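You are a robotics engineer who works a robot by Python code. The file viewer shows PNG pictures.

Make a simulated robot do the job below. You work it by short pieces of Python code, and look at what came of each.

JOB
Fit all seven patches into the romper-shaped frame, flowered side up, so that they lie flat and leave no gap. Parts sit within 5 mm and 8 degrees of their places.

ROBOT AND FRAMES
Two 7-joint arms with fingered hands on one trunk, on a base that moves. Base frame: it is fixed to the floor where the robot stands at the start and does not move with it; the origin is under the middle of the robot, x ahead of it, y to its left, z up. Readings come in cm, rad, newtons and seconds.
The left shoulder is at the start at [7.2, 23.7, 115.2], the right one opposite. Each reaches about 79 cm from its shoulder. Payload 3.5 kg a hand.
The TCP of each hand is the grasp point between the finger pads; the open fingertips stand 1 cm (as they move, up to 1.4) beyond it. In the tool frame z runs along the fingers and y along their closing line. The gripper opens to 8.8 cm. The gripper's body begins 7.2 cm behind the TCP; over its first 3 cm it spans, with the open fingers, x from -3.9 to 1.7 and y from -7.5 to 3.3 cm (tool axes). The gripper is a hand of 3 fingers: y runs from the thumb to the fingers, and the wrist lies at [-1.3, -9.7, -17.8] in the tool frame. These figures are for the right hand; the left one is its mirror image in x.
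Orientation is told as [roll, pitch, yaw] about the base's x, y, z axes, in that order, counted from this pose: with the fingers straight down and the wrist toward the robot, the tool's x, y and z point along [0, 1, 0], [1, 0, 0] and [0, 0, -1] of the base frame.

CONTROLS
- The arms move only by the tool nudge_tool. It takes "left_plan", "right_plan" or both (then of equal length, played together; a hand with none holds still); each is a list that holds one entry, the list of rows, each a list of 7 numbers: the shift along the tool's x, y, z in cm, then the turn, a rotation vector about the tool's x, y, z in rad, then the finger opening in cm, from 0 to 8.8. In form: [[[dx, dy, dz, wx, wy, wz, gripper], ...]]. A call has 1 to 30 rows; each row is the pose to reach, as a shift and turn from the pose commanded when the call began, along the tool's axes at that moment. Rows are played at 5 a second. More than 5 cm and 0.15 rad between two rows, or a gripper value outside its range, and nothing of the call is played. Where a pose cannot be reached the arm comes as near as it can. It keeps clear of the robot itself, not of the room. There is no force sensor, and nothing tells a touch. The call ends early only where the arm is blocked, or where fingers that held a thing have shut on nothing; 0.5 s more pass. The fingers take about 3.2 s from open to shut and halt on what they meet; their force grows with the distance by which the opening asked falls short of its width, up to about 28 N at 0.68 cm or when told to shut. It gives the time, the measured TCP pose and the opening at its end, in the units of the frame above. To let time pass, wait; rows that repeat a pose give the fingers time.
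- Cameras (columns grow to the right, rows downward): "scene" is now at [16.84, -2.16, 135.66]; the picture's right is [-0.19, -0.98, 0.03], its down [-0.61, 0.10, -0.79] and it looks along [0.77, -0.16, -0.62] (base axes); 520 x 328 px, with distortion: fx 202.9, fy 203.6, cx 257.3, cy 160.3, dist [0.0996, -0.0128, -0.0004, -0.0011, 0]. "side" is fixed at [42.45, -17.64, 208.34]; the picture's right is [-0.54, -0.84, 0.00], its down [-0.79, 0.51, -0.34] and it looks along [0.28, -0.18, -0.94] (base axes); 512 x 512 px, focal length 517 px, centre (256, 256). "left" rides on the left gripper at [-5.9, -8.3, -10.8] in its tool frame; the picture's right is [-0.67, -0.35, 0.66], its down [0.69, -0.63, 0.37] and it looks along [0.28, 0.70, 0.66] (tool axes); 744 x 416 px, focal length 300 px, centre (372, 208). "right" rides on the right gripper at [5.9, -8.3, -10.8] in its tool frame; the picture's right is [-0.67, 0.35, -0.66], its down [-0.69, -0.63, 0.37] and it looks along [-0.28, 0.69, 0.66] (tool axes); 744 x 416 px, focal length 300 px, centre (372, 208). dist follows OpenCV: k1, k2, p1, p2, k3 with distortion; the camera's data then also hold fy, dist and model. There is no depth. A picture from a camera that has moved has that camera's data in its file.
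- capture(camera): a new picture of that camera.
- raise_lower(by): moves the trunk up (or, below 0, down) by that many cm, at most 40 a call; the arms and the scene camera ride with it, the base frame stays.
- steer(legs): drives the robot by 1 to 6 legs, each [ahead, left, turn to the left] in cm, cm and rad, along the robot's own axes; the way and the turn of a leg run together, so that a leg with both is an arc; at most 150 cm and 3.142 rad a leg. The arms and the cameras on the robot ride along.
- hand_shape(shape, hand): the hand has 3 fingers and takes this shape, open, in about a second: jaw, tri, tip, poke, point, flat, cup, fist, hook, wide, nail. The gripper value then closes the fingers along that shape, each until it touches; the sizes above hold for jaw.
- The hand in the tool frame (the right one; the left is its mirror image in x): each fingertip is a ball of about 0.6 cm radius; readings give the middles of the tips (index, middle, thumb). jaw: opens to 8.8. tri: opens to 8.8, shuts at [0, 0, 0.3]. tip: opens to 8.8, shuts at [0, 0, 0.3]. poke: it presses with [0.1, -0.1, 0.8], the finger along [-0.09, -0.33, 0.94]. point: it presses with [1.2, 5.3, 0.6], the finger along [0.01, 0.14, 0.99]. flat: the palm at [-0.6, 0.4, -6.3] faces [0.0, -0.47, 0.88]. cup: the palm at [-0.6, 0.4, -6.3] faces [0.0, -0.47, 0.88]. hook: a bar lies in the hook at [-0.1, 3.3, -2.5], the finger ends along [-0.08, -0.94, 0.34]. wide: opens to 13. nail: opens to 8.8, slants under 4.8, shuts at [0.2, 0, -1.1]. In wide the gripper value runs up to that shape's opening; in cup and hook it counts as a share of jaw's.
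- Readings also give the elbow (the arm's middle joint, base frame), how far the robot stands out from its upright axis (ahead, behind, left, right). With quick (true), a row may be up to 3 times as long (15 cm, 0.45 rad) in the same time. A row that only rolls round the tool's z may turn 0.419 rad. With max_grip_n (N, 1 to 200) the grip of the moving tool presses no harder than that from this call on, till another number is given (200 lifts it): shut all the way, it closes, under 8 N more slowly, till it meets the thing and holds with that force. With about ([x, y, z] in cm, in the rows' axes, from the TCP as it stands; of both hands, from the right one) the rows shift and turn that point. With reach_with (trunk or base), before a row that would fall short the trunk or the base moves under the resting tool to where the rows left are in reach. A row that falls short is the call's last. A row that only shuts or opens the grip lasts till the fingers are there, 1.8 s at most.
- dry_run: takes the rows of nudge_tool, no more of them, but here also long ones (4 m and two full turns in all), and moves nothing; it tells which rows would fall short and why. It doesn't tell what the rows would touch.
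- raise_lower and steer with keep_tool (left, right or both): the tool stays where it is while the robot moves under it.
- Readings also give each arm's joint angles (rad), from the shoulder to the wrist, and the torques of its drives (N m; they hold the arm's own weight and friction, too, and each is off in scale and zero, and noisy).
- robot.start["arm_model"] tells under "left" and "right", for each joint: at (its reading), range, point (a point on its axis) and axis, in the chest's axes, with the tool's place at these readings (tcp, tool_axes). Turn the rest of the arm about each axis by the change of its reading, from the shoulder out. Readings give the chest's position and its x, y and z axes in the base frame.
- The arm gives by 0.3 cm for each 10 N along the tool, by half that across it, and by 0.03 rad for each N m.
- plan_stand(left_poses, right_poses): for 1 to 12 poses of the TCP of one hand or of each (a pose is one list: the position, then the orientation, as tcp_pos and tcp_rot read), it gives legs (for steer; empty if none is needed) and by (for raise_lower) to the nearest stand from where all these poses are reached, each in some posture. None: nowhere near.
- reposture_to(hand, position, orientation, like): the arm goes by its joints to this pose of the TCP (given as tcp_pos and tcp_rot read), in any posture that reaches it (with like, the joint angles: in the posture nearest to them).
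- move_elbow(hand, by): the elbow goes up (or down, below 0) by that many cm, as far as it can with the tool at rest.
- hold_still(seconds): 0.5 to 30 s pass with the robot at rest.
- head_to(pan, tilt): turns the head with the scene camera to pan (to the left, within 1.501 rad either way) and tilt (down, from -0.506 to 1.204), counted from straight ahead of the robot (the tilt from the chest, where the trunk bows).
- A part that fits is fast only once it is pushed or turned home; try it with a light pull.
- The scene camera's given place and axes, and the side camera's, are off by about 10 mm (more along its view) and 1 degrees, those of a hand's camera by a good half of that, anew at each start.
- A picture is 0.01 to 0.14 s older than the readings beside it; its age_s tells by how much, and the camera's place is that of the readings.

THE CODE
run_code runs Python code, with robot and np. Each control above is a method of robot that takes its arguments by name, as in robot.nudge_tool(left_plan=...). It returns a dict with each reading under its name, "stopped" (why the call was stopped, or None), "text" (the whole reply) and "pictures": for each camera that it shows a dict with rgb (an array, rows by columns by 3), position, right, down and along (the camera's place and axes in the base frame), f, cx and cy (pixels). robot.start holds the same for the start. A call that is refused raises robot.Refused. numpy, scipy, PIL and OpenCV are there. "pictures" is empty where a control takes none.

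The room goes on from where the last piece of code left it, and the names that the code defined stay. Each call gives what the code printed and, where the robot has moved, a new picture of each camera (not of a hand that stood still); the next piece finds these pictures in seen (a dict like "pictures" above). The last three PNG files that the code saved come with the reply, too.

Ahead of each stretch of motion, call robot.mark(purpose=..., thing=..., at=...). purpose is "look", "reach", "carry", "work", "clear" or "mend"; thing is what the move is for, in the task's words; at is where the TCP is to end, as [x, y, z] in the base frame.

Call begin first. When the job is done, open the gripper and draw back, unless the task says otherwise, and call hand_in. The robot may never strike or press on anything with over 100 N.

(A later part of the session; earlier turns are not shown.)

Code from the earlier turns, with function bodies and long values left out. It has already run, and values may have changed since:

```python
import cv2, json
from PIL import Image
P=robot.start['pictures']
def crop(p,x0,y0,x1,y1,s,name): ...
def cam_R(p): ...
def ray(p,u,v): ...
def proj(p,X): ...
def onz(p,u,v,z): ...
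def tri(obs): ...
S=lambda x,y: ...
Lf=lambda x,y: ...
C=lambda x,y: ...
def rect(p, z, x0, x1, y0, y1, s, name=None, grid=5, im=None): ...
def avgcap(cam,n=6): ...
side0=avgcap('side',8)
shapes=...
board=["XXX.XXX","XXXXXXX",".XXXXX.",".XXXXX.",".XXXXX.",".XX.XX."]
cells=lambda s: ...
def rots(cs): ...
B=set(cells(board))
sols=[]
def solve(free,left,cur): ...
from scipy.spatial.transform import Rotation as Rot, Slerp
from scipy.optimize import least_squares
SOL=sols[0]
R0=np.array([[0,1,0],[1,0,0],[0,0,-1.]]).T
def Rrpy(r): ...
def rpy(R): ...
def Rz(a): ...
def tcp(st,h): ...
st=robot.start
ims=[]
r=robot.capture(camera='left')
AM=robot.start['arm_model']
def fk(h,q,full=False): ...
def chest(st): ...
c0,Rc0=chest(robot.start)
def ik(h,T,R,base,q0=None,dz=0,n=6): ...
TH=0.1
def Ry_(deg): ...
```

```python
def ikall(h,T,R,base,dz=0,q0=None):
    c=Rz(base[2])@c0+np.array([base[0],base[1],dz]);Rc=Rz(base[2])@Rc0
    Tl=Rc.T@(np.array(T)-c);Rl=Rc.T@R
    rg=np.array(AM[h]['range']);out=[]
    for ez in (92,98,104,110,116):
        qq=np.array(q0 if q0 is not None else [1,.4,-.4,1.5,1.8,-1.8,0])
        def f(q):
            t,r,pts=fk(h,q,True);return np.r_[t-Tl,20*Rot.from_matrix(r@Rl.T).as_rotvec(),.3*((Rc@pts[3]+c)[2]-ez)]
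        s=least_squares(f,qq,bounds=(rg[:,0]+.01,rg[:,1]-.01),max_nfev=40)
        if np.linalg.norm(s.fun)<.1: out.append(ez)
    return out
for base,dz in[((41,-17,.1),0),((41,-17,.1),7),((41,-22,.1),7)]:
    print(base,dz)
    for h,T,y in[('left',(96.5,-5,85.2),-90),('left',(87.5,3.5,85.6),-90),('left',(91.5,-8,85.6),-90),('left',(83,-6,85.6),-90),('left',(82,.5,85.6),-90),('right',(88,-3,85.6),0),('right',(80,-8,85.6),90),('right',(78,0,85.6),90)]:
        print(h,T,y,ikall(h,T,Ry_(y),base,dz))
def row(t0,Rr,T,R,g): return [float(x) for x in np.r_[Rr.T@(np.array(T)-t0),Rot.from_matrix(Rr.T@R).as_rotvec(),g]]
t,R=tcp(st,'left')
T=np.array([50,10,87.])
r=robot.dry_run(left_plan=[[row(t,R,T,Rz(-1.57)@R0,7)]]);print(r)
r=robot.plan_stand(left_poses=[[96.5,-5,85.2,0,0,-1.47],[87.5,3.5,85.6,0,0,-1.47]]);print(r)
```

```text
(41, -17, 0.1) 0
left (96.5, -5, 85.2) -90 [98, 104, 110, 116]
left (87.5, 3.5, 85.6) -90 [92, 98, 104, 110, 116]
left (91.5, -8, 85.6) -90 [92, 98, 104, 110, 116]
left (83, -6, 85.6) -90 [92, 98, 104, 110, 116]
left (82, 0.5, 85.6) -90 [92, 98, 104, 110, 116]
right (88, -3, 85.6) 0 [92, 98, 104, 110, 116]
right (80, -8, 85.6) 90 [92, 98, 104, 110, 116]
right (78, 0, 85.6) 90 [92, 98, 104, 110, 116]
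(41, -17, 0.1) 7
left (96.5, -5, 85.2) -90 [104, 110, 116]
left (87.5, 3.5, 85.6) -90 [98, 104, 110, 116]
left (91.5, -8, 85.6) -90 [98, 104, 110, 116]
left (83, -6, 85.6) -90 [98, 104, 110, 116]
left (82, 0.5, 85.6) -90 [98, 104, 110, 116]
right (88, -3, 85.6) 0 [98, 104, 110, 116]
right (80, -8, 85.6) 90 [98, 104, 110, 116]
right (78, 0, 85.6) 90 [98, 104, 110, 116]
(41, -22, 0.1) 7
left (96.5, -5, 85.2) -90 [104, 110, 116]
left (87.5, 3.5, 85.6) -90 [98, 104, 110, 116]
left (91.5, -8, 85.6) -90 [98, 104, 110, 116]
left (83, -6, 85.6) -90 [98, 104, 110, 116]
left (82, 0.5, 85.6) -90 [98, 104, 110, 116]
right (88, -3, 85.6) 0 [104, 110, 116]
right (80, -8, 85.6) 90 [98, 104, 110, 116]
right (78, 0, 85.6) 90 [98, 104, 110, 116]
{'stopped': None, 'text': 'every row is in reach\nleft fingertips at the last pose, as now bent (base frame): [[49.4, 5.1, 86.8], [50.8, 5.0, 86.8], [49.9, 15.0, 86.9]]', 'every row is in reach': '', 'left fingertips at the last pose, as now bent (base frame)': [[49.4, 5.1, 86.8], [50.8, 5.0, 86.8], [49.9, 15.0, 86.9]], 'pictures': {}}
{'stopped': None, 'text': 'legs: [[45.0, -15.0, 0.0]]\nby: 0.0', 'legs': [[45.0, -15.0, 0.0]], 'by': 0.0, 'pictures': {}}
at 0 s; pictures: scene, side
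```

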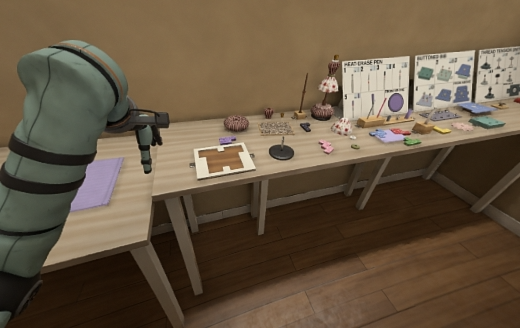

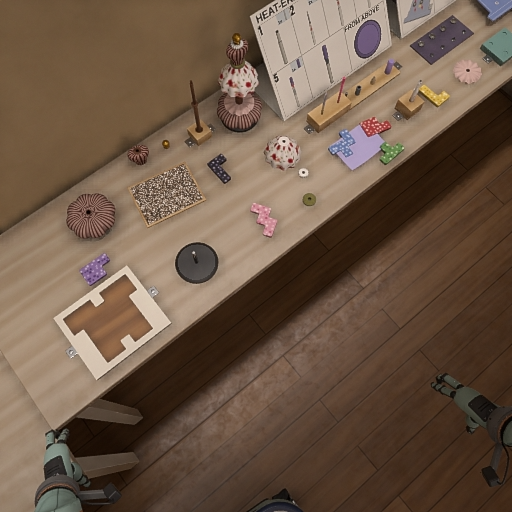

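```python
LOG=[{'st':robot.start,'pics':{'left':P['left'],'right':P['right'],'scene':avgcap('scene',6),'side':side0},'tag':'start'}]
def show(r):
    for k in r:
        if k not in('text','pictures') and 'torque' not in k: print(k,r[k])
def snap(r,tag,cams=('left','right','scene','side'),n=3):
    global st
    st=r;LOG.append({'st':{k:v for k,v in r.items() if k!='pictures'},'pics':{c:avgcap(c,n) for c in cams},'tag':tag});print('LOG',len(LOG)-1,tag)
robot.mark(purpose='reach',thing='purple patch',at=[96.4,-1.0,108.3])
r=robot.steer(legs=[[40.3,-19.5,0.1]]);show(r);snap(r,'stand1')
```

```text
stopped None
clock 3.1
left_tcp_pos [96.29, -0.74, 108.19]
left_tcp_rot [0.003, 0.001, 0.1]
left_width 8.76
left_shape jaw
left_fingertips [[-0.52, 4.84, 0.17], [0.87, 4.96, 0.36], [-0.02, -4.93, 0.09]]
left_joint angles [1.216, 0.349, -0.223, 1.73, 1.621, -2.801, 1.834]
left_elbow [73.04, 12.57, 103.85]
right_tcp_pos [72.89, -67.36, 107.87]
right_tcp_rot [0.001, 0.003, 0.099]
right_width 8.76
right_shape jaw
right_fingertips [[0.61, 4.94, 0.23], [-0.93, 4.97, 0.27], [-0.03, -4.96, 0.05]]
right_joint angles [-0.611, 1.15, 1.328, 2.094, 2.225, -1.876, 0.625]
right_elbow [40.02, -69.89, 108.99]
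trunk travel left (down, up) [-22.4, 23.1]
robot x, y, heading [40.69, -17.74, 0.102]
stands out [63.2, 26.5, 32.9, 60.0]
chest position [42.51, -17.63, 114.71]
chest axes [[0.9846, 0.0986, -0.144], [-0.0994, 0.995, 0.0022], [0.1435, 0.0122, 0.9896]]
head pan, tilt [-0.19, 0.522]
LOG 1 stand1
at 3 s; pictures: scene, right, left, side
```

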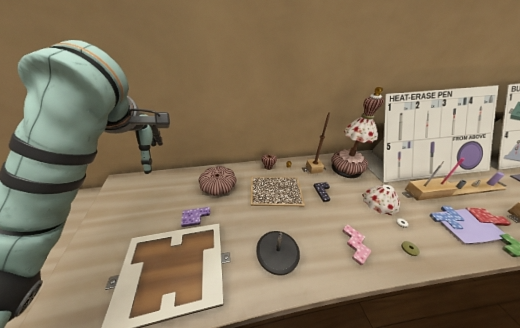

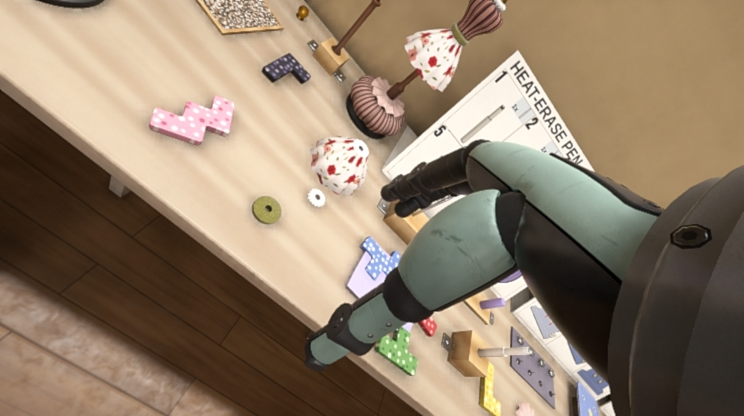

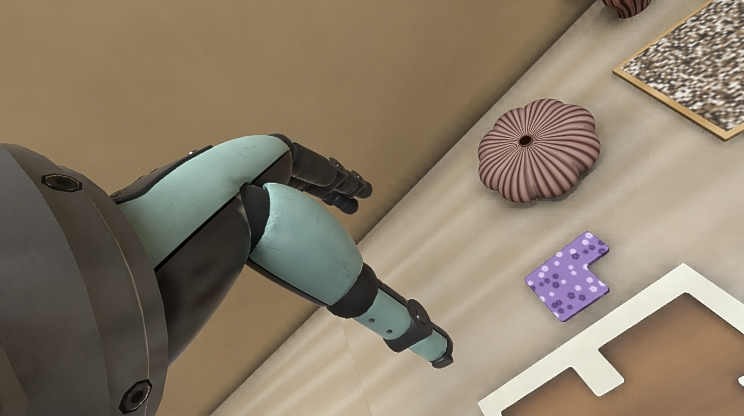

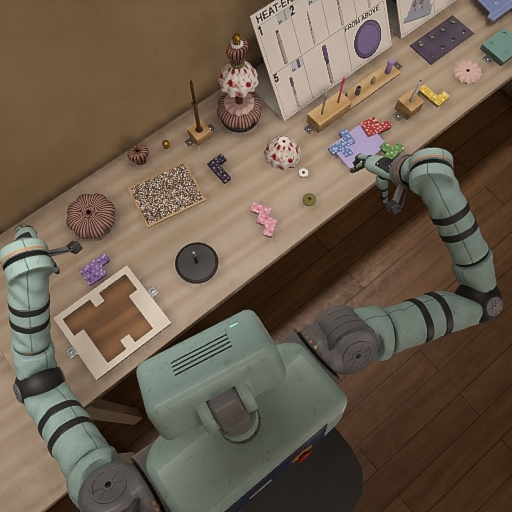

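```python
Q=LOG[1]['pics']
crop(Q['left'],470,210,744,416,5,'a.png')
crop(Q['right'],130,40,330,160,6,'b.png')
for h in('left','right'):
    t,R=tcp(st,h);p=Q[h];print(h,R.T@(p['position']-t),(cam_R(p)@R).round(4),p['position'])
```

```text
left [ -5.82   -8.397 -10.689] [[-0.67  -0.349  0.655]
 [ 0.686 -0.629  0.366]
 [ 0.284  0.694  0.661]] [ 88.53  -7.4  118.87]
right [  5.66   -8.446 -10.869] [[-0.67   0.349 -0.655]
 [-0.686 -0.629  0.366]
 [-0.284  0.694  0.661]] [ 63.96 -62.57 118.77]
at 3 s; pictures: a.png, b.png
```

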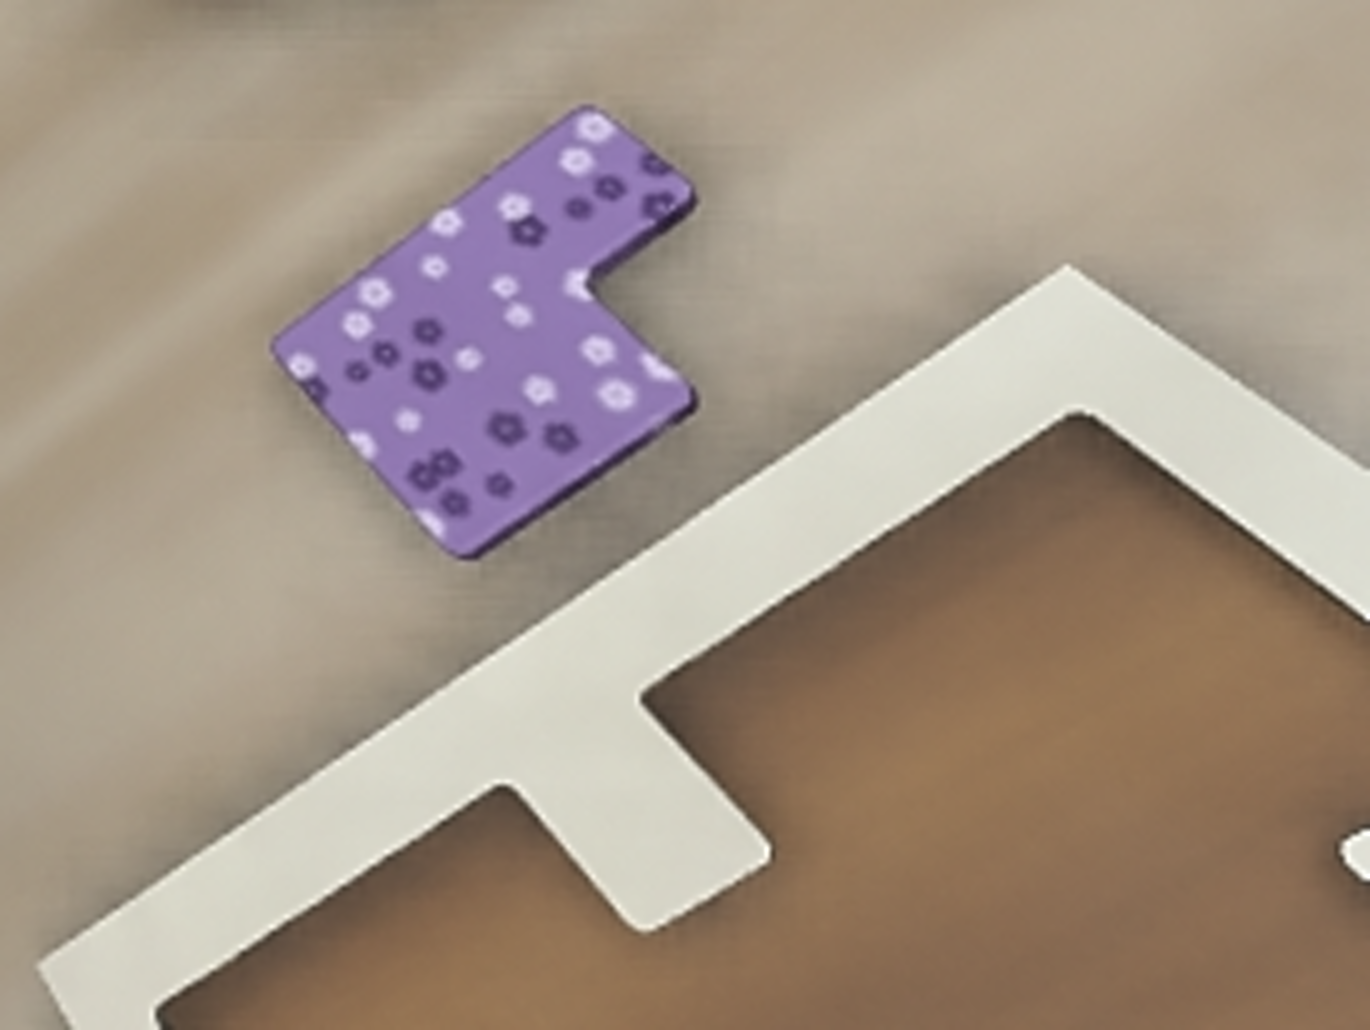

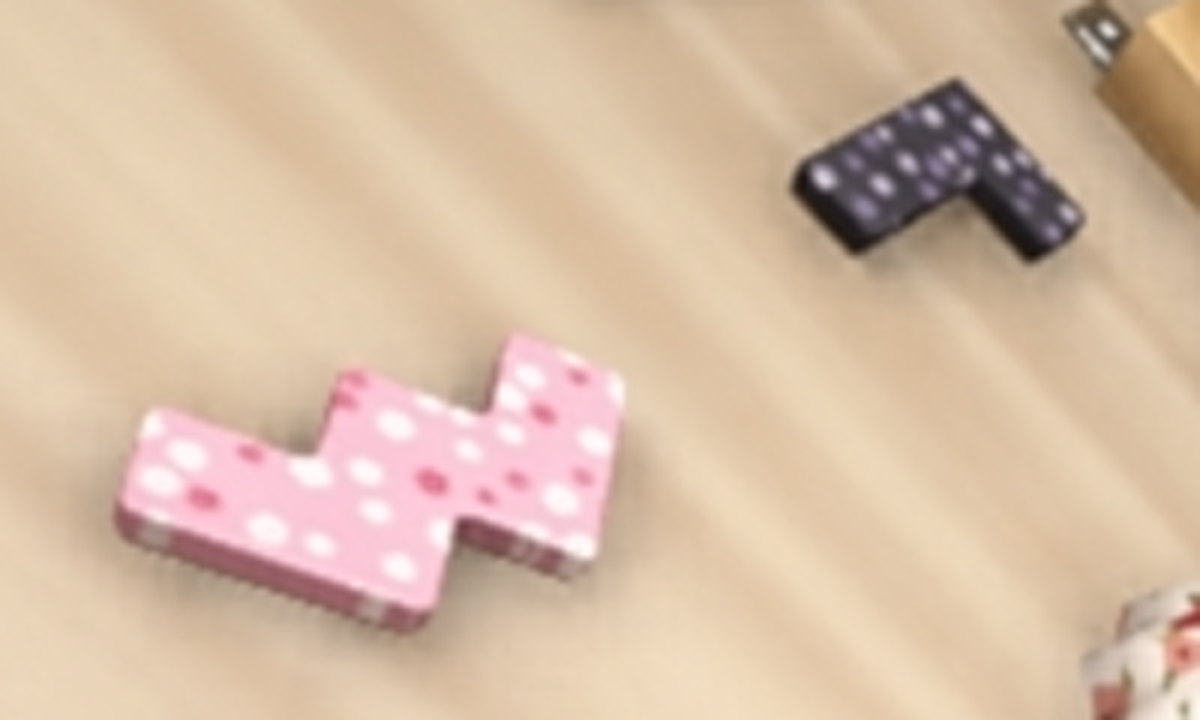

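```python
from scipy.ndimage import map_coordinates, gaussian_filter1d
def outline(cs):
    cs=set(cs);E={}
    # (u,v)=(2.5-r,3-c); ccw edges
    for r,c in cs:
        u,v=2.5-r,3-c
        if (r-1,c) not in cs:E[(u+.5,v-.5)]=(u+.5,v+.5)
        if (r,c-1) not in cs:E[(u+.5,v+.5)]=(u-.5,v+.5)
        if (r+1,c) not in cs:E[(u-.5,v+.5)]=(u-.5,v-.5)
        if (r,c+1) not in cs:E[(u-.5,v-.5)]=(u+.5,v-.5)
    s=min(E);L=[s]
    while E[L[-1]]!=s:L.append(E[L[-1]])
    L=np.array(L);d1=L-np.roll(L,1,0);d2=np.roll(L,-1,0)-L;k=np.abs(d1-d2).sum(1)>0
    n=lambda d:np.stack([d[:,1],-d[:,0]],1)
    return L[k],(n(d1)+n(d2))[k]
OUT={n:outline(pl) for n,(k,pl) in SOL.items()};OUT['pocket']=outline(B)
CEN={n:np.mean([(2.5-r,3-c) for r,c in pl],0) for n,(k,pl) in SOL.items()}
# parameters: name -> value ; priors: name -> (mean, sigma)
V={};PR={}
def par(n,v,s): V[n]=np.array(v,float).ravel().copy();PR[n]=(V[n].copy(),np.ones(V[n].size)*np.array(s,float))
par('frame',[84.1,-3.3,85.2,0,0,.1],[9,9,9,1e-5,1e-5,1])
par('a',2.6,.2);par('cf',.05,.2);par('cp',.05,.2);par('mar',1.6,.5);par('th',.8,.5);par('zt',84.4,9);par('dep',.4,.5)
for c in('left','right'):par('m_'+c,np.zeros(6),[.5]*3+[.008]*3)
for c in('scene','side'):par('m_'+c,np.zeros(6),[1,1,1.5]+[.015]*3)
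for c in('left','right','scene','side'):par('b_'+c,[0,0],.15)
init={'purple':(98.3,-5.7,.1),'navy':(106,-47.2,.1+np.pi/2),'wpink':(87,-49.3,.1+np.pi/4-.2),'blue':(93.6,-79.3,0),'red':(93.5,-89.9,-.1-np.pi/2),'green':(84.6,-88.8,.12+np.pi/2),'yellow':(92.3,-110.5,.1+np.pi/2)}
for n,v in init.items():par('o_'+n,[v[0],v[1],0,0,0,v[2]],[9,9,.1 if n in('blue','red','green') else 1e-4,1e-5,1e-5,1])
for n in('blue','red','green'):PR['o_'+n][1][3:5]=.015
MOUNT={'left':np.array([-5.9,-8.3,-10.8]),'right':np.array([5.9,-8.3,-10.8])}
def cam(i,c,V_=None):
    V_=V_ or V;p=dict(LOG[i]['pics'][c]);pos=np.array(p['position'],float);Rm=cam_R(p)
    if c in MOUNT:
        key='_t'+c
        if key not in LOG[i]:
            t,R=tcp(LOG[i]['st'],c);LOG[i][key]=t+R@MOUNT[c]
        pos=(pos+LOG[i][key])/2
    m=V_['m_'+c];e=V_.get('e_%d_%s'%(i,c),np.zeros(6))
    p['position']=pos+Rm.T@m[:3]+e[:3]
    Rn=cv2.Rodrigues(e[3:].copy())[0]@Rm.T@cv2.Rodrigues(m[3:].copy())[0]
    p['right'],p['down'],p['along']=Rn.T;return p
def pose(o,V_=None):
    V_=V_ or V;v=V_[o];R=cv2.Rodrigues(np.array([v[3],v[4],0.]))[0]@cv2.Rodrigues(np.array([0,0,v[5]]))[0];t=v[:3].copy()
    if o[0]=='o':t[2]+=V_['zt'][0]+V_['th'][0]          # on the table
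    if o[0]=='p':t[2]+=V_['frame'][2]-V_['dep'][0]+V_['th'][0]  # in the pocket
    return t,R
def poly(o,kind,V_=None):
    V_=V_ or V;a=V_['a'][0];t,R=pose(o,V_)
    if o=='frame':
        if kind in('in','inb'):L,N=OUT['pocket'];xy=(L*a+N*V_['cf'][0])[::-1];z=0 if kind=='in' else -V_['dep'][0]
        else:N=np.array([[-1,-1],[1,-1],[1,1],[-1,1.]]);xy=N*(np.array([3,3.5])*a+V_['mar'][0]);z=0 if kind=='out' else V_['zt'][0]-t[2]
    else:
        n=o.split('_')[1];L,N=OUT[n];xy=(L-CEN[n])*a-N*V_['cp'][0];z=0 if kind=='top' else -V_['th'][0]
    return np.c_[xy,np.full(len(xy),z)]@R.T+t
OBS={}  # (i,c,o,kind) -> array of [edge idx,u,v,sigma]
PTS=[]  # (i,c,fn(V)->X,u,v,sigma)
def resid(V_,keys,pts=True):
    cams={};out=[]
    for k in keys:
        i,c,o,kind=k;A=OBS[k]
        if len(A)==0:continue
        if (i,c) not in cams:cams[i,c]=cam(i,c,V_)
        q=proj(cams[i,c],poly(o,kind,V_));j=A[:,0].astype(int);d=np.roll(q,-1,0)[j]-q[j];d/=np.linalg.norm(d,axis=1)[:,None]
        n=np.stack([-d[:,1],d[:,0]],1)
        b=V_['b_'+c][0] if kind in('in','out') else V_['b_'+c][1] if kind in('top','bot') else 0
        out.append((((A[:,1:3]-q[j])*n).sum(1)-b*A[:,4])/A[:,3])
    if pts:
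        for f in PTS: out.append(f(V_))
    return np.concatenate(out) if out else np.zeros(0)
def fit(names,keys=None,pts=True,verbose=True):
    keys=list(OBS) if keys is None else keys
    free=[(n,j) for n in names for j in range(V[n].size) if PR[n][1][j]>2e-4]
    mu=np.array([PR[n][0][j] for n,j in free]);sg=np.array([PR[n][1][j] for n,j in free])
    def setv(x):
        W=dict(V)
        for n in names:W[n]=V[n].copy()
        for (n,j),v in zip(free,x):W[n][j]=v
        return W
    def f(x):
        r=resid(setv(x),keys,pts);r=np.sign(r)*np.sqrt(4*np.log1p(r*r/4))
        return np.r_[r,(x-mu)/sg]
    s=least_squares(f,np.array([V[n][j] for n,j in free]),x_scale='jac',max_nfev=25,ftol=1e-5)
    V.update(setv(s.x));sd=np.sqrt(np.diag(np.linalg.inv(s.jac.T@s.jac)))
    global SD
    SD={n:np.zeros(V[n].size) for n in names}
    for (n,j),v in zip(free,sd):SD[n][j]=v
    if verbose:
        r=resid(V,keys,pts);print('n',len(r),'med',np.median(np.abs(r)).round(2))
def pv(*names):
    for n in names or SD:print(n,V[n].round(4),'+-',SD.get(n))
def addview(i,c):
    n='e_%d_%s'%(i,c)
    if n not in V and c!='side':par(n,np.zeros(6),[.07 if c in MOUNT else .1]*3+[.0018]*3)
    return [n] if c!='side' else []
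def overlay(i,c,objs,name,box=None,s=None,gam=1):
    p=cam(i,c);qs={(o,k):proj(p,poly(o,k)) for o in objs for k in (('in','out','inb') if o=='frame' else('top','bot'))}
    H,W=p['rgb'].shape[:2]
    if box is None:
        A=np.vstack(list(qs.values()));lo=np.clip(A.min(0)-15,0,[W,H]).astype(int);hi=np.clip(A.max(0)+15,0,[W,H]).astype(int);box=(*lo,*hi)
    x0,y0,x1,y1=box;s=s or max(1,min(1300//(x1-x0),1000//(y1-y0),10))
    im=cv2.resize(p['rgb'][y0:y1,x0:x1],None,fx=s,fy=s,interpolation=cv2.INTER_CUBIC)
    if gam!=1:im=(255*(im/255.)**gam).astype(np.uint8)
    for (o,k),q in qs.items():
        cv2.polylines(im,[(((q-[x0,y0])*s-.5)*16).astype(np.int32)],True,(0,255,0) if k in('top','in','out') else (0,160,255),1,cv2.LINE_AA,4)
        for a in OBS.get((i,c,o,k),[]):cv2.circle(im,(int((a[1]-x0)*s),int((a[2]-y0)*s)),2,(255,0,0),-1)
    if name:Image.fromarray(im).save(name)
    return im
crop(Q['scene'],90,160,520,328,3,'a.png');crop(Q['right'],330,220,530,416,5,'b.png');crop(P['right'],350,30,450,110,8,'c.png')
print(OUT['purple'][0],OUT['wpink'][0],OUT['navy'][0])
```

```text
[[1.  1.5]
 [2.  1.5]
 [2.  0.5]
 [3.  0.5]
 [3.  3.5]
 [1.  3.5]] [[-3.   0.5]
 [-2.   0.5]
 [-2.  -0.5]
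 [ 0.  -0.5]
 [ 0.   0.5]
 [-1.   0.5]
 [-1.   1.5]
 [-2.   1.5]
 [-2.   2.5]
 [-3.   2.5]] [[ 1.  -3.5]
 [ 3.  -3.5]
 [ 3.  -0.5]
 [ 2.  -0.5]
 [ 2.  -2.5]
 [ 1.  -2.5]]
at 3 s; pictures: a.png, b.png, c.png
```

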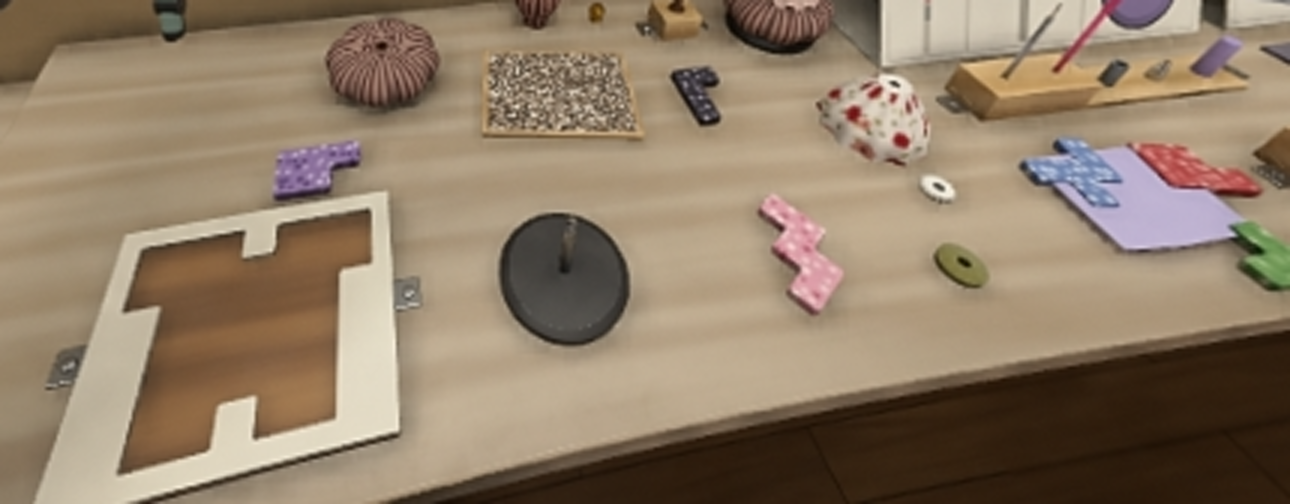

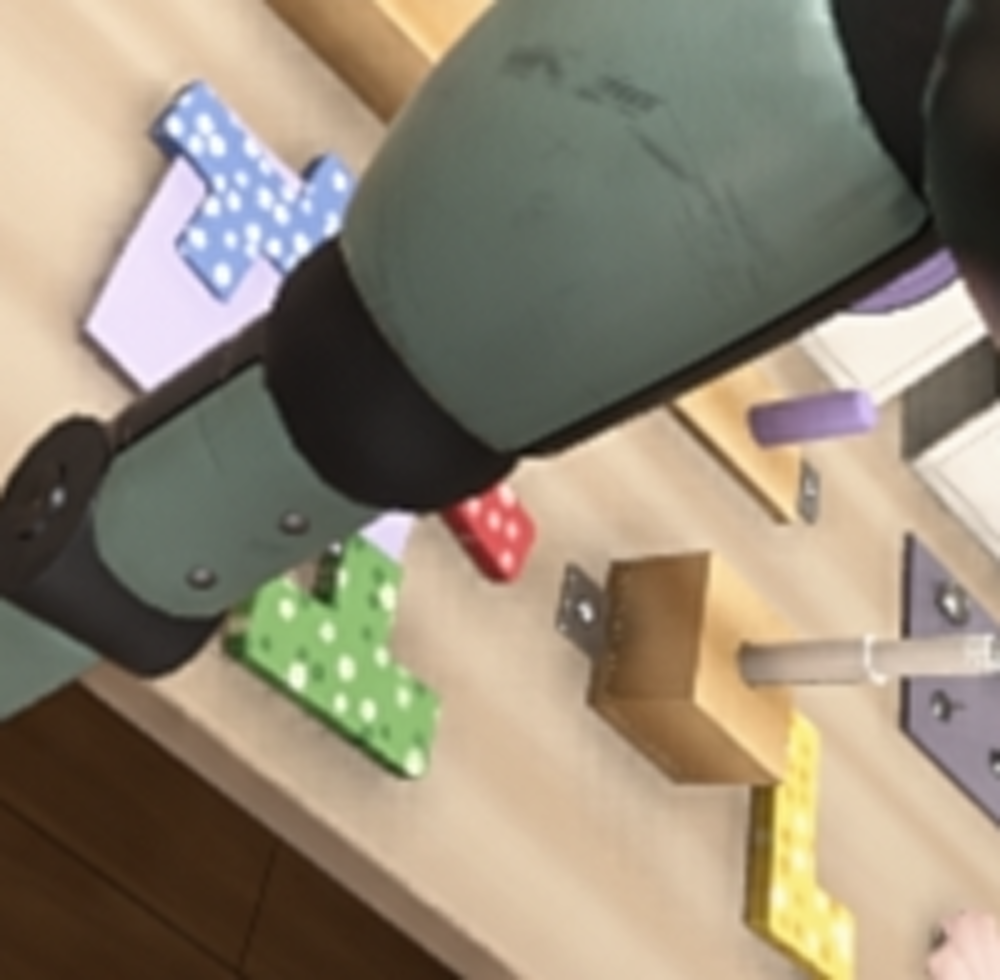

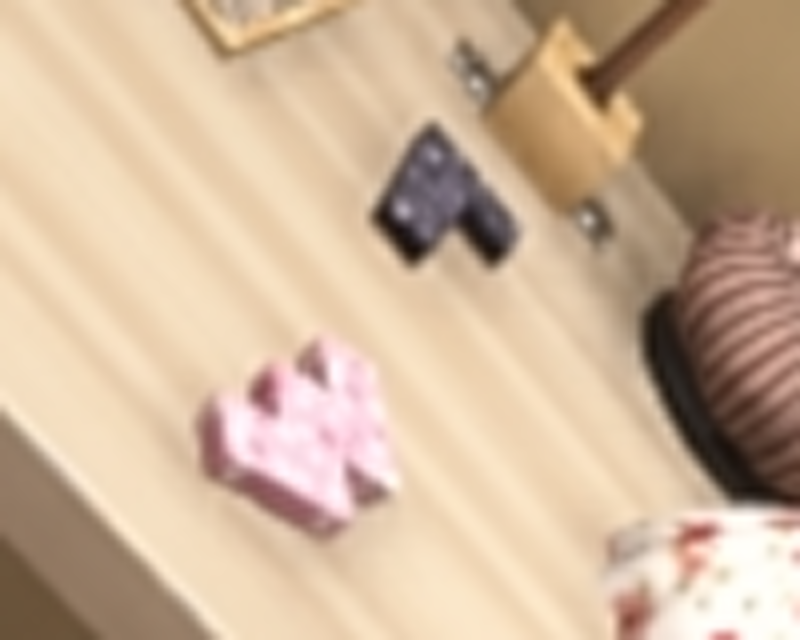

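```python
def addpt(i,c,o,kind,j,u,v,sg=1.):
    PTS.append(lambda W:(proj(cam(i,c,W),poly(o,kind,W)[j])[0]-[u,v])/sg)
def addc(i,c,o,kind,x0,y0,s,d,sg=1.):
    for j,(x,y) in d.items():addpt(i,c,o,kind,j,x0+x/s,y0+y/s,sg)
PTS.clear()
addc(0,'side','frame','out',40,230,6,{2:(80,530),1:(521,211),0:(790,555),3:(340,901)})
addc(0,'left','frame','out',390,0,5,{2:(65,655),1:(488,124),0:(1058,206),3:(422,914)})
addc(0,'scene','frame','out',180,125,12,{2:(163,288),1:(765,205),0:(910,522),3:(206,645)})
addc(1,'scene','frame','out',90,160,3,{2:(127,235),1:(388,191),0:(399,431)})
addc(1,'left','frame','out',470,210,5,{2:(37,966),1:(1068,263)})
addc(1,'left','o_purple','top',470,210,5,{0:(700,393),1:(585,278),2:(700,186),3:(588,100),4:(268,345),5:(458,560)})
addc(0,'left','o_purple','top',390,0,5,{3:(322,165),4:(178,348),5:(256,380)})
addc(1,'right','o_wpink','top',130,40,6,{9:(113,505),8:(152,405),6:(345,368),4:(512,332),3:(628,378),2:(595,560),0:(428,612)})
addc(1,'right','o_navy','top',130,40,6,{1:(957,77),0:(1087,212),5:(1053,245),2:(805,163),3:(868,228)})
addc(0,'right','o_navy','top',350,30,8,{1:(434,122),0:(520,228)})
addc(0,'right','o_wpink','top',350,30,8,{9:(218,450),0:(350,515),2:(396,483)})
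addc(0,'side','o_wpink','top',190,60,4,{4:(243,602),3:(255,569),2:(327,592),0:(350,640),9:(324,708),8:(291,696)})
addc(0,'side','o_navy','top',190,60,4,{1:(70,415),0:(127,372),2:(140,492),3:(166,473)})
addc(1,'scene','o_wpink','top',90,160,3,{3:(772,192),2:(826,231),0:(845,270),9:(817,310)})
addc(1,'scene','o_navy','top',90,160,3,{1:(671,69),0:(714,65)})
EV=[]
for i in(0,1):
    for c in('left','right','scene'):EV+=addview(i,c)
PTS.append(lambda W:np.array([(W['zt'][0]+W['th'][0]-W['frame'][2])/.3]))
fit(['frame','a','zt','m_left','m_right','m_scene','m_side','o_purple','o_wpink','o_navy']+EV);pv('frame','a','zt','m_left','m_right','m_scene','m_side','o_purple','o_wpink','o_navy')
overlay(0,'left',['frame','o_purple'],'a.png');overlay(0,'side',['o_'+n for n in init if n!='purple'],'b.png');overlay(1,'right',['o_'+n for n in init if n!='purple'],'c.png');
```

```text
n 119 med 0.3
frame [83.772 -3.538 85.765  0.     0.     0.118] +- [0.357 0.381 0.4   0.    0.    0.004]
a [2.587] +- [0.012]
zt [84.746] +- [0.411]
m_left [-0.353  0.225  0.1   -0.002 -0.004 -0.001] +- [0.373 0.372 0.37  0.004 0.006 0.004]
m_right [ 0.012  0.245 -0.033  0.002 -0.004 -0.002] +- [0.399 0.405 0.389 0.005 0.005 0.006]
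m_scene [ 0.846 -0.284  1.267  0.006  0.003 -0.006] +- [0.59  0.574 0.442 0.008 0.007 0.006]
m_side [-0.114  0.319 -0.241  0.003  0.002 -0.011] +- [0.863 0.843 0.75  0.007 0.007 0.005]
o_purple [97.753 -5.844  0.     0.     0.     0.104] +- [0.362 0.379 0.    0.    0.    0.01 ]
o_wpink [ 86.805 -49.234   0.      0.      0.      0.656] +- [0.381 0.413 0.    0.    0.    0.01 ]
o_navy [105.889 -47.106   0.      0.      0.      1.687] +- [0.431 0.426 0.    0.    0.    0.017]
at 3 s; pictures: a.png, b.png, c.png
```

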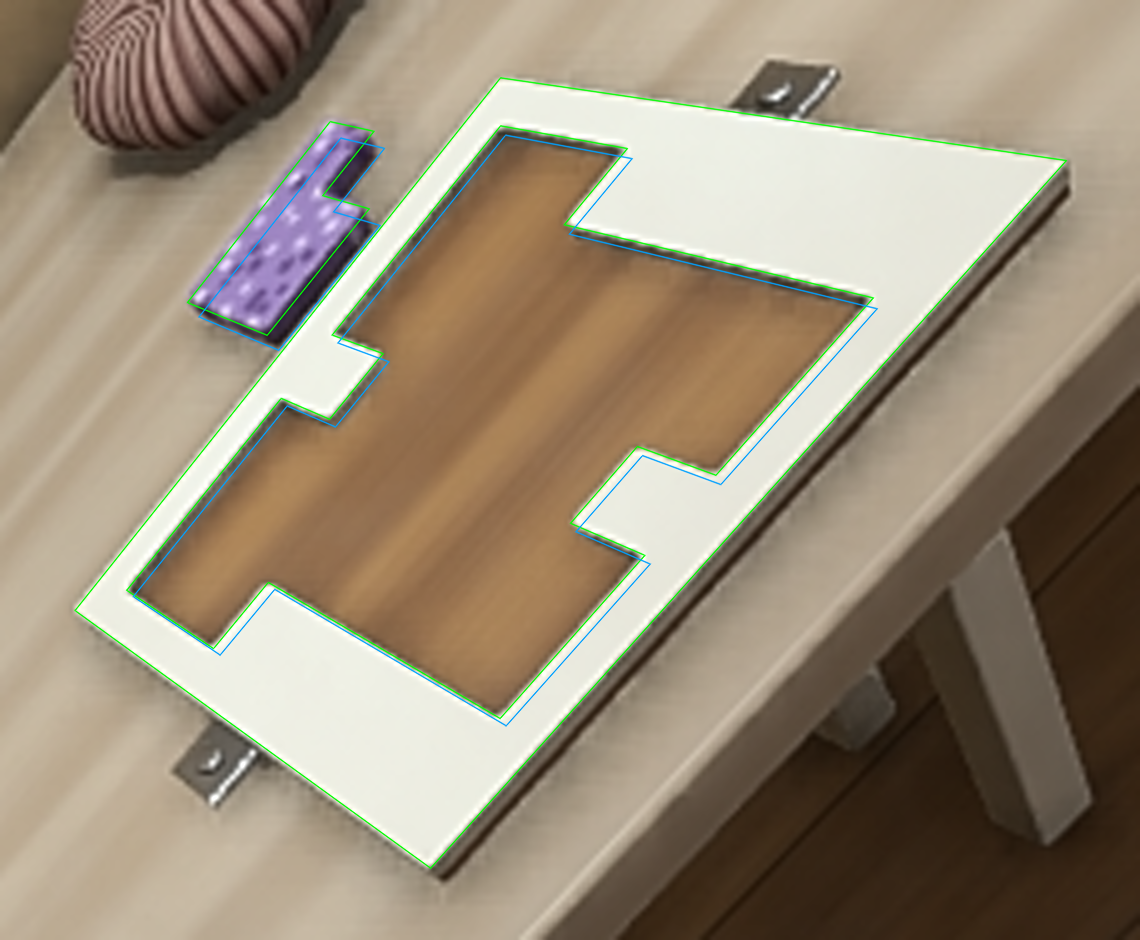

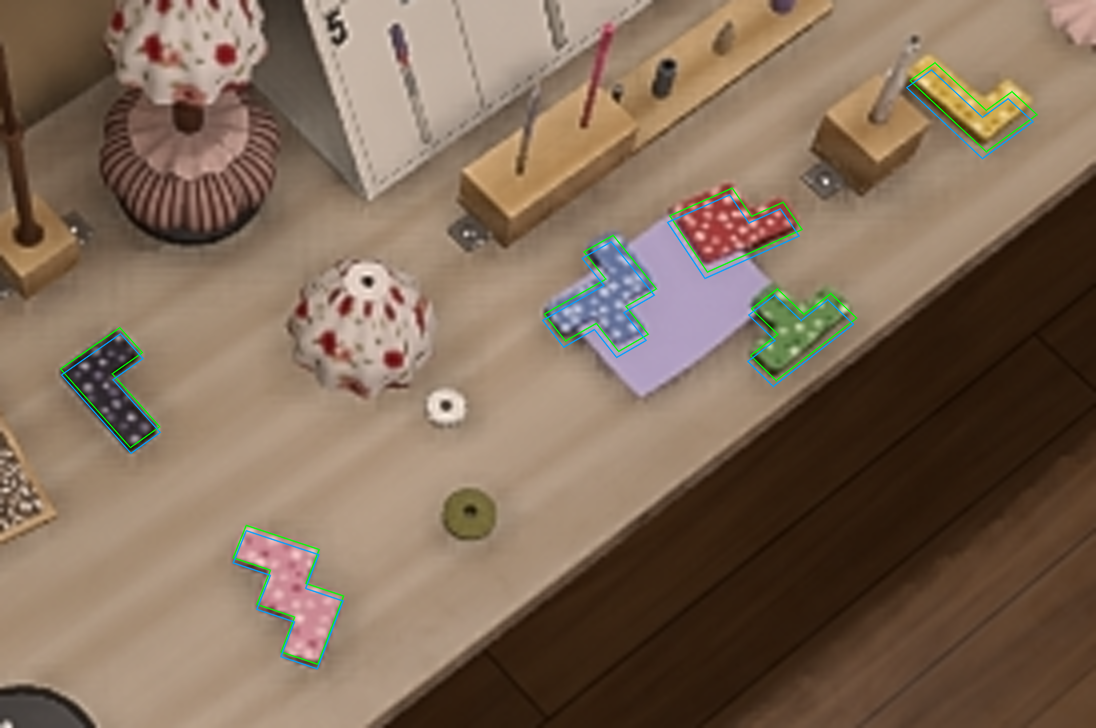

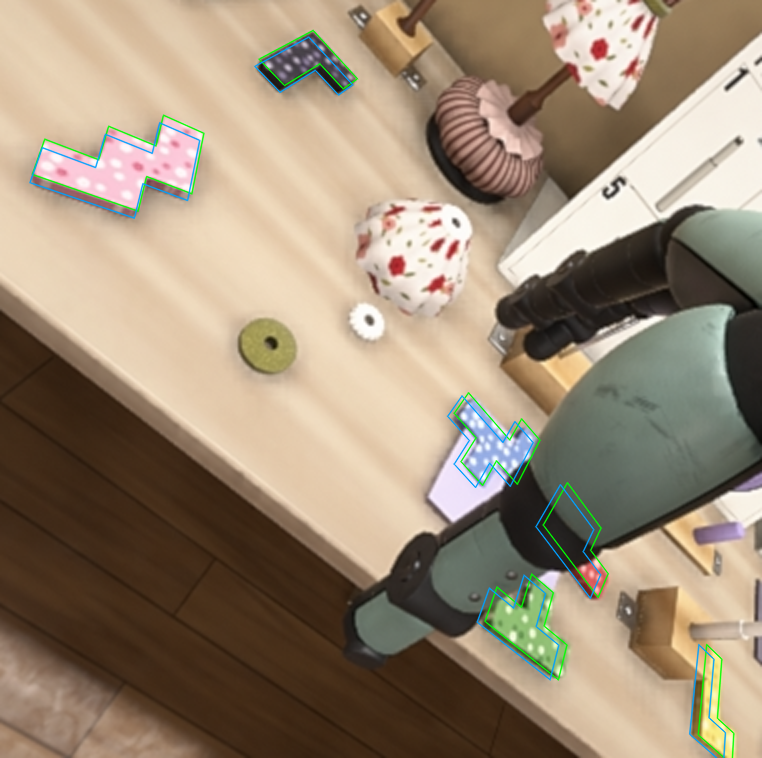

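```python
from matplotlib.path import Path as MPath
```

```text
Traceback (most recent call last):
  File "code14", line 2, in <module>
    from matplotlib.path import Path as MPath
ModuleNotFoundError: No module named 'matplotlib'
at 3 s; pictures: none, as the robot has not moved
```

```python
def inpoly(q,pt,m=0): return cv2.pointPolygonTest(q.astype(np.float32),(float(pt[0]),float(pt[1])),True)>-m
MASK={}
def handmask(i,c):
    if (i,c) in MASK:return MASK[i,c]
    im=LOG[i]['pics'][c]['rgb'];H,W=im.shape[:2]
    if c not in MOUNT: return np.zeros((H,W),bool)
    f=cv2.GaussianBlur(im,(0,0),1).astype(float);r,g,b=f[...,0],f[...,1],f[...,2];mx=f.max(2);mn=f.min(2)
    m=((mx<105)&(mx-mn<.2*mx+5))|((g>r+2)&(g>=b-2)&(mx-mn<.28*mx)&(b>r-10)&(mx<215))
    m=cv2.morphologyEx(m.astype(np.uint8),cv2.MORPH_CLOSE,np.ones((5,5),np.uint8))
    m=cv2.morphologyEx(m,cv2.MORPH_OPEN,cv2.getStructuringElement(cv2.MORPH_ELLIPSE,(9,9)))
    n,l=cv2.connectedComponents(m);k=np.argmax(np.bincount(l[m>0]));m=(l==k).astype(np.uint8)
    cs,_=cv2.findContours(m,cv2.RETR_EXTERNAL,cv2.CHAIN_APPROX_NONE);cv2.drawContours(m,cs,-1,1,-1)
    MASK[i,c]=cv2.dilate(m,np.ones((7,7),np.uint8))>0;return MASK[i,c]
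def detect(i,c,o,kind,w=2.,occ=(),skip=(),seg=9,sg=.3,minc=6):
    p=cam(i,c);im=p['rgb'].astype(float);H,W=im.shape[:2];X=poly(o,kind);q=proj(p,X);hm=handmask(i,c);out=[]
    other={'top':'bot','bot':'top','in':'inb','inb':'in','out':'outb','outb':'out'}[kind];X2=poly(o,other);q2=proj(p,X2)
    oq=[]
    for oo in occ:
        if oo=='frame':oq.append(proj(p,poly(oo,'out')))
        else:
            a_,b_=proj(p,poly(oo,'top')),proj(p,poly(oo,'bot'))
            oq+=[a_] if (kind=='top' and o[0]=='p' and oo[0]=='p') else [a_,(a_+b_)/2] if (kind in('in','out') and oo[0]=='p') else [a_,b_,(a_+b_)/2]
    ts=np.arange(-w-2,w+2.01,.25)
    for j in range(len(X)):
        if j in skip:continue
        A,Bb=X[j],X[(j+1)%len(X)];Ln=np.linalg.norm(Bb-A);d3=(Bb-A)/Ln;n3=np.array([d3[1],-d3[0],0])
        facing=(p['position']-A)@n3>0
        if kind in('bot','inb','outb') and not facing:continue
        if min((A-p['position'])@p['along'],(Bb-p['position'])@p['along'])<1:continue
        lp=np.linalg.norm(q[(j+1)%len(X)]-q[j]);mg=max(.35,1.5*Ln/lp)
        if Ln-2*mg<.3:continue
        ns=int(min(max(1,round(lp*(Ln-2*mg)/Ln/seg)),Ln/.55));bs=np.linspace(mg,Ln-mg,ns+1)
        for s0,s1 in zip(bs[:-1],bs[1:]):
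            pp=proj(p,A+np.linspace(s0,s1,9)[:,None]*d3);mid=pp[4];d=pp[-1]-pp[0];d/=np.linalg.norm(d);n=np.array([-d[1],d[0]])
            if pp.min()<w+3 or pp[:,0].max()>W-w-3 or pp[:,1].max()>H-w-3:continue
            if hm[pp[:,1].astype(int),pp[:,0].astype(int)].any():continue
            if any(inpoly(g,x,0 if (kind=='top' and o[0]=='p') else 2.5) for g in oq for x in pp[::4]):continue
            sep=abs((proj(p,A+(s0+s1)/2*d3+(X2[j]-A))[0]-mid)@n)
            if kind in('bot','inb','outb'):
                if sep<3:continue
                if kind=='bot' and any(inpoly(q2,x,1.5) for x in pp[::4]):continue
                if kind=='inb' and not all(inpoly(q2,x,-1.5) for x in pp[::4]):continue
            ww=min(w,max(sep/2,1)) if facing else w
            G=pp[:,None,:]+ts[None,:,None]*n-.5
            pr=np.stack([map_coordinates(im[...,ch],[G[...,1],G[...,0]],order=1) for ch in range(3)],-1)
            pr=np.median(pr,0) if o!='frame' else pr.mean(0)
            dg=gaussian_filter1d(pr,2.4,axis=0,order=1,mode='nearest')*4
            if kind in('in','out') or (kind=='top' and facing and sep>1):g=-dg.mean(1)*1.7
            elif kind in('bot','inb','outb'):g=np.linalg.norm(dg,axis=1)
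            else:g=np.linalg.norm(dg,axis=1)
            ok=np.abs(ts)<=ww+.26;k=np.flatnonzero(ok)[np.argmax(g[ok])]
            if g[k]<minc or g[k]<g[k-1] or g[k]<g[k+1]:continue
            t=ts[k]+.25*.5*(g[k-1]-g[k+1])/(g[k-1]-2*g[k]+g[k+1]-1e-9)
            x=mid+t*n
            if 'dist' in p: # bring onto the chord
                dd=q[(j+1)%len(X)]-q[j];dd/=np.linalg.norm(dd);nn=np.array([-dd[1],dd[0]]);x=x-nn*((mid-q[j])@nn)
            out.append([j,x[0],x[1],sg*(2.5 if (kind=='top' and facing and sep<3) else 1),-np.sign(dg[k].mean())])
    OBS[i,c,o,kind]=np.array(out).reshape(-1,5)
def det(i,c,o,**k):
    for kind in(('in','out','inb','outb') if o=='frame' else('top',) if o[0]=='p' else('top','bot')):detect(i,c,o,kind,**k)
for n,d in{'blue':(.4,0),'red':(.7,.1),'green':(.5,-.2),'yellow':(1.1,0)}.items():V['o_'+n][:2]+=d
ALLO=['o_'+n for n in init]
VIEWS={(0,'left'):['frame','o_purple'],(1,'left'):['frame','o_purple'],(0,'side'):['frame']+ALLO,(0,'scene'):['frame'],(1,'scene'):['frame','o_purple','o_navy','o_wpink','o_red'],(0,'right'):['o_navy','o_wpink'],(1,'right'):['o_navy','o_wpink','o_green','o_blue']}
GL=['frame','a','zt','cf','cp','mar','th','dep','m_left','m_right','m_scene','m_side','b_left','b_right','b_scene','b_side']
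PTS.clear()
import time;t0=time.time()
for it in range(2):
    for (i,c),os_ in VIEWS.items():
        for o in os_:det(i,c,o,w=1.5,occ=['frame'] if o=='o_purple' else ())
    fit(GL+ALLO+EV)
pv(*GL,*ALLO);print(time.time()-t0)
overlay(0,'left',['frame','o_purple'],'a.png');overlay(1,'left',['frame','o_purple'],'b.png');overlay(1,'right',['o_navy','o_wpink'],'c.png');
```

```text
n 571 med 0.17
n 587 med 0.18
frame [83.753 -3.692 85.791  0.     0.     0.117] +- [0.318 0.317 0.344 0.    0.    0.002]
a [2.596] +- [0.007]
zt [84.754] +- [0.345]
cf [0.054] +- [0.008]
cp [0.116] +- [0.008]
mar [1.595] +- [0.01]
th [1.04] +- [0.027]
dep [0.4] +- [0.5]
m_left [-0.269  0.185 -0.026 -0.    -0.004 -0.002] +- [0.327 0.322 0.327 0.002 0.002 0.002]
m_right [-0.052  0.14   0.003  0.003 -0.001 -0.008] +- [0.351 0.352 0.351 0.003 0.004 0.003]
m_scene [ 0.912 -0.144  1.3    0.009  0.004 -0.01 ] +- [0.341 0.353 0.348 0.002 0.002 0.002]
m_side [-0.13   0.35  -0.403  0.004  0.004 -0.01 ] +- [0.499 0.552 0.412 0.004 0.003 0.002]
b_left [ 0.164 -0.228] +- [0.051 0.074]
b_right [0.    0.198] +- [0.15  0.057]
b_scene [ 0.076 -0.074] +- [0.034 0.076]
b_side [ 0.11  -0.171] +- [0.042 0.069]
o_purple [97.628 -5.991  0.     0.     0.     0.108] +- [0.325 0.32  0.    0.    0.    0.004]
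o_navy [105.725 -47.106   0.      0.      0.      1.698] +- [0.361 0.358 0.    0.    0.    0.01 ]
o_wpink [ 86.699 -49.345   0.      0.      0.      0.671] +- [0.345 0.35  0.    0.    0.    0.005]
o_blue [ 93.886 -79.712   0.048  -0.004  -0.001  -0.023] +- [0.393 0.41  0.093 0.013 0.013 0.016]
o_red [ 93.8   -90.253   0.031   0.02    0.002  -1.687] +- [0.404 0.455 0.093 0.011 0.014 0.025]
o_green [ 84.968 -89.156   0.004  -0.003  -0.004   1.739] +- [0.393 0.445 0.097 0.014 0.014 0.011]
o_yellow [  93.082 -111.142    0.       0.       0.       1.703] +- [0.436 0.517 0.    0.    0.    0.025]
6.941487073898315
at 3 s; pictures: a.png, b.png, c.png
```

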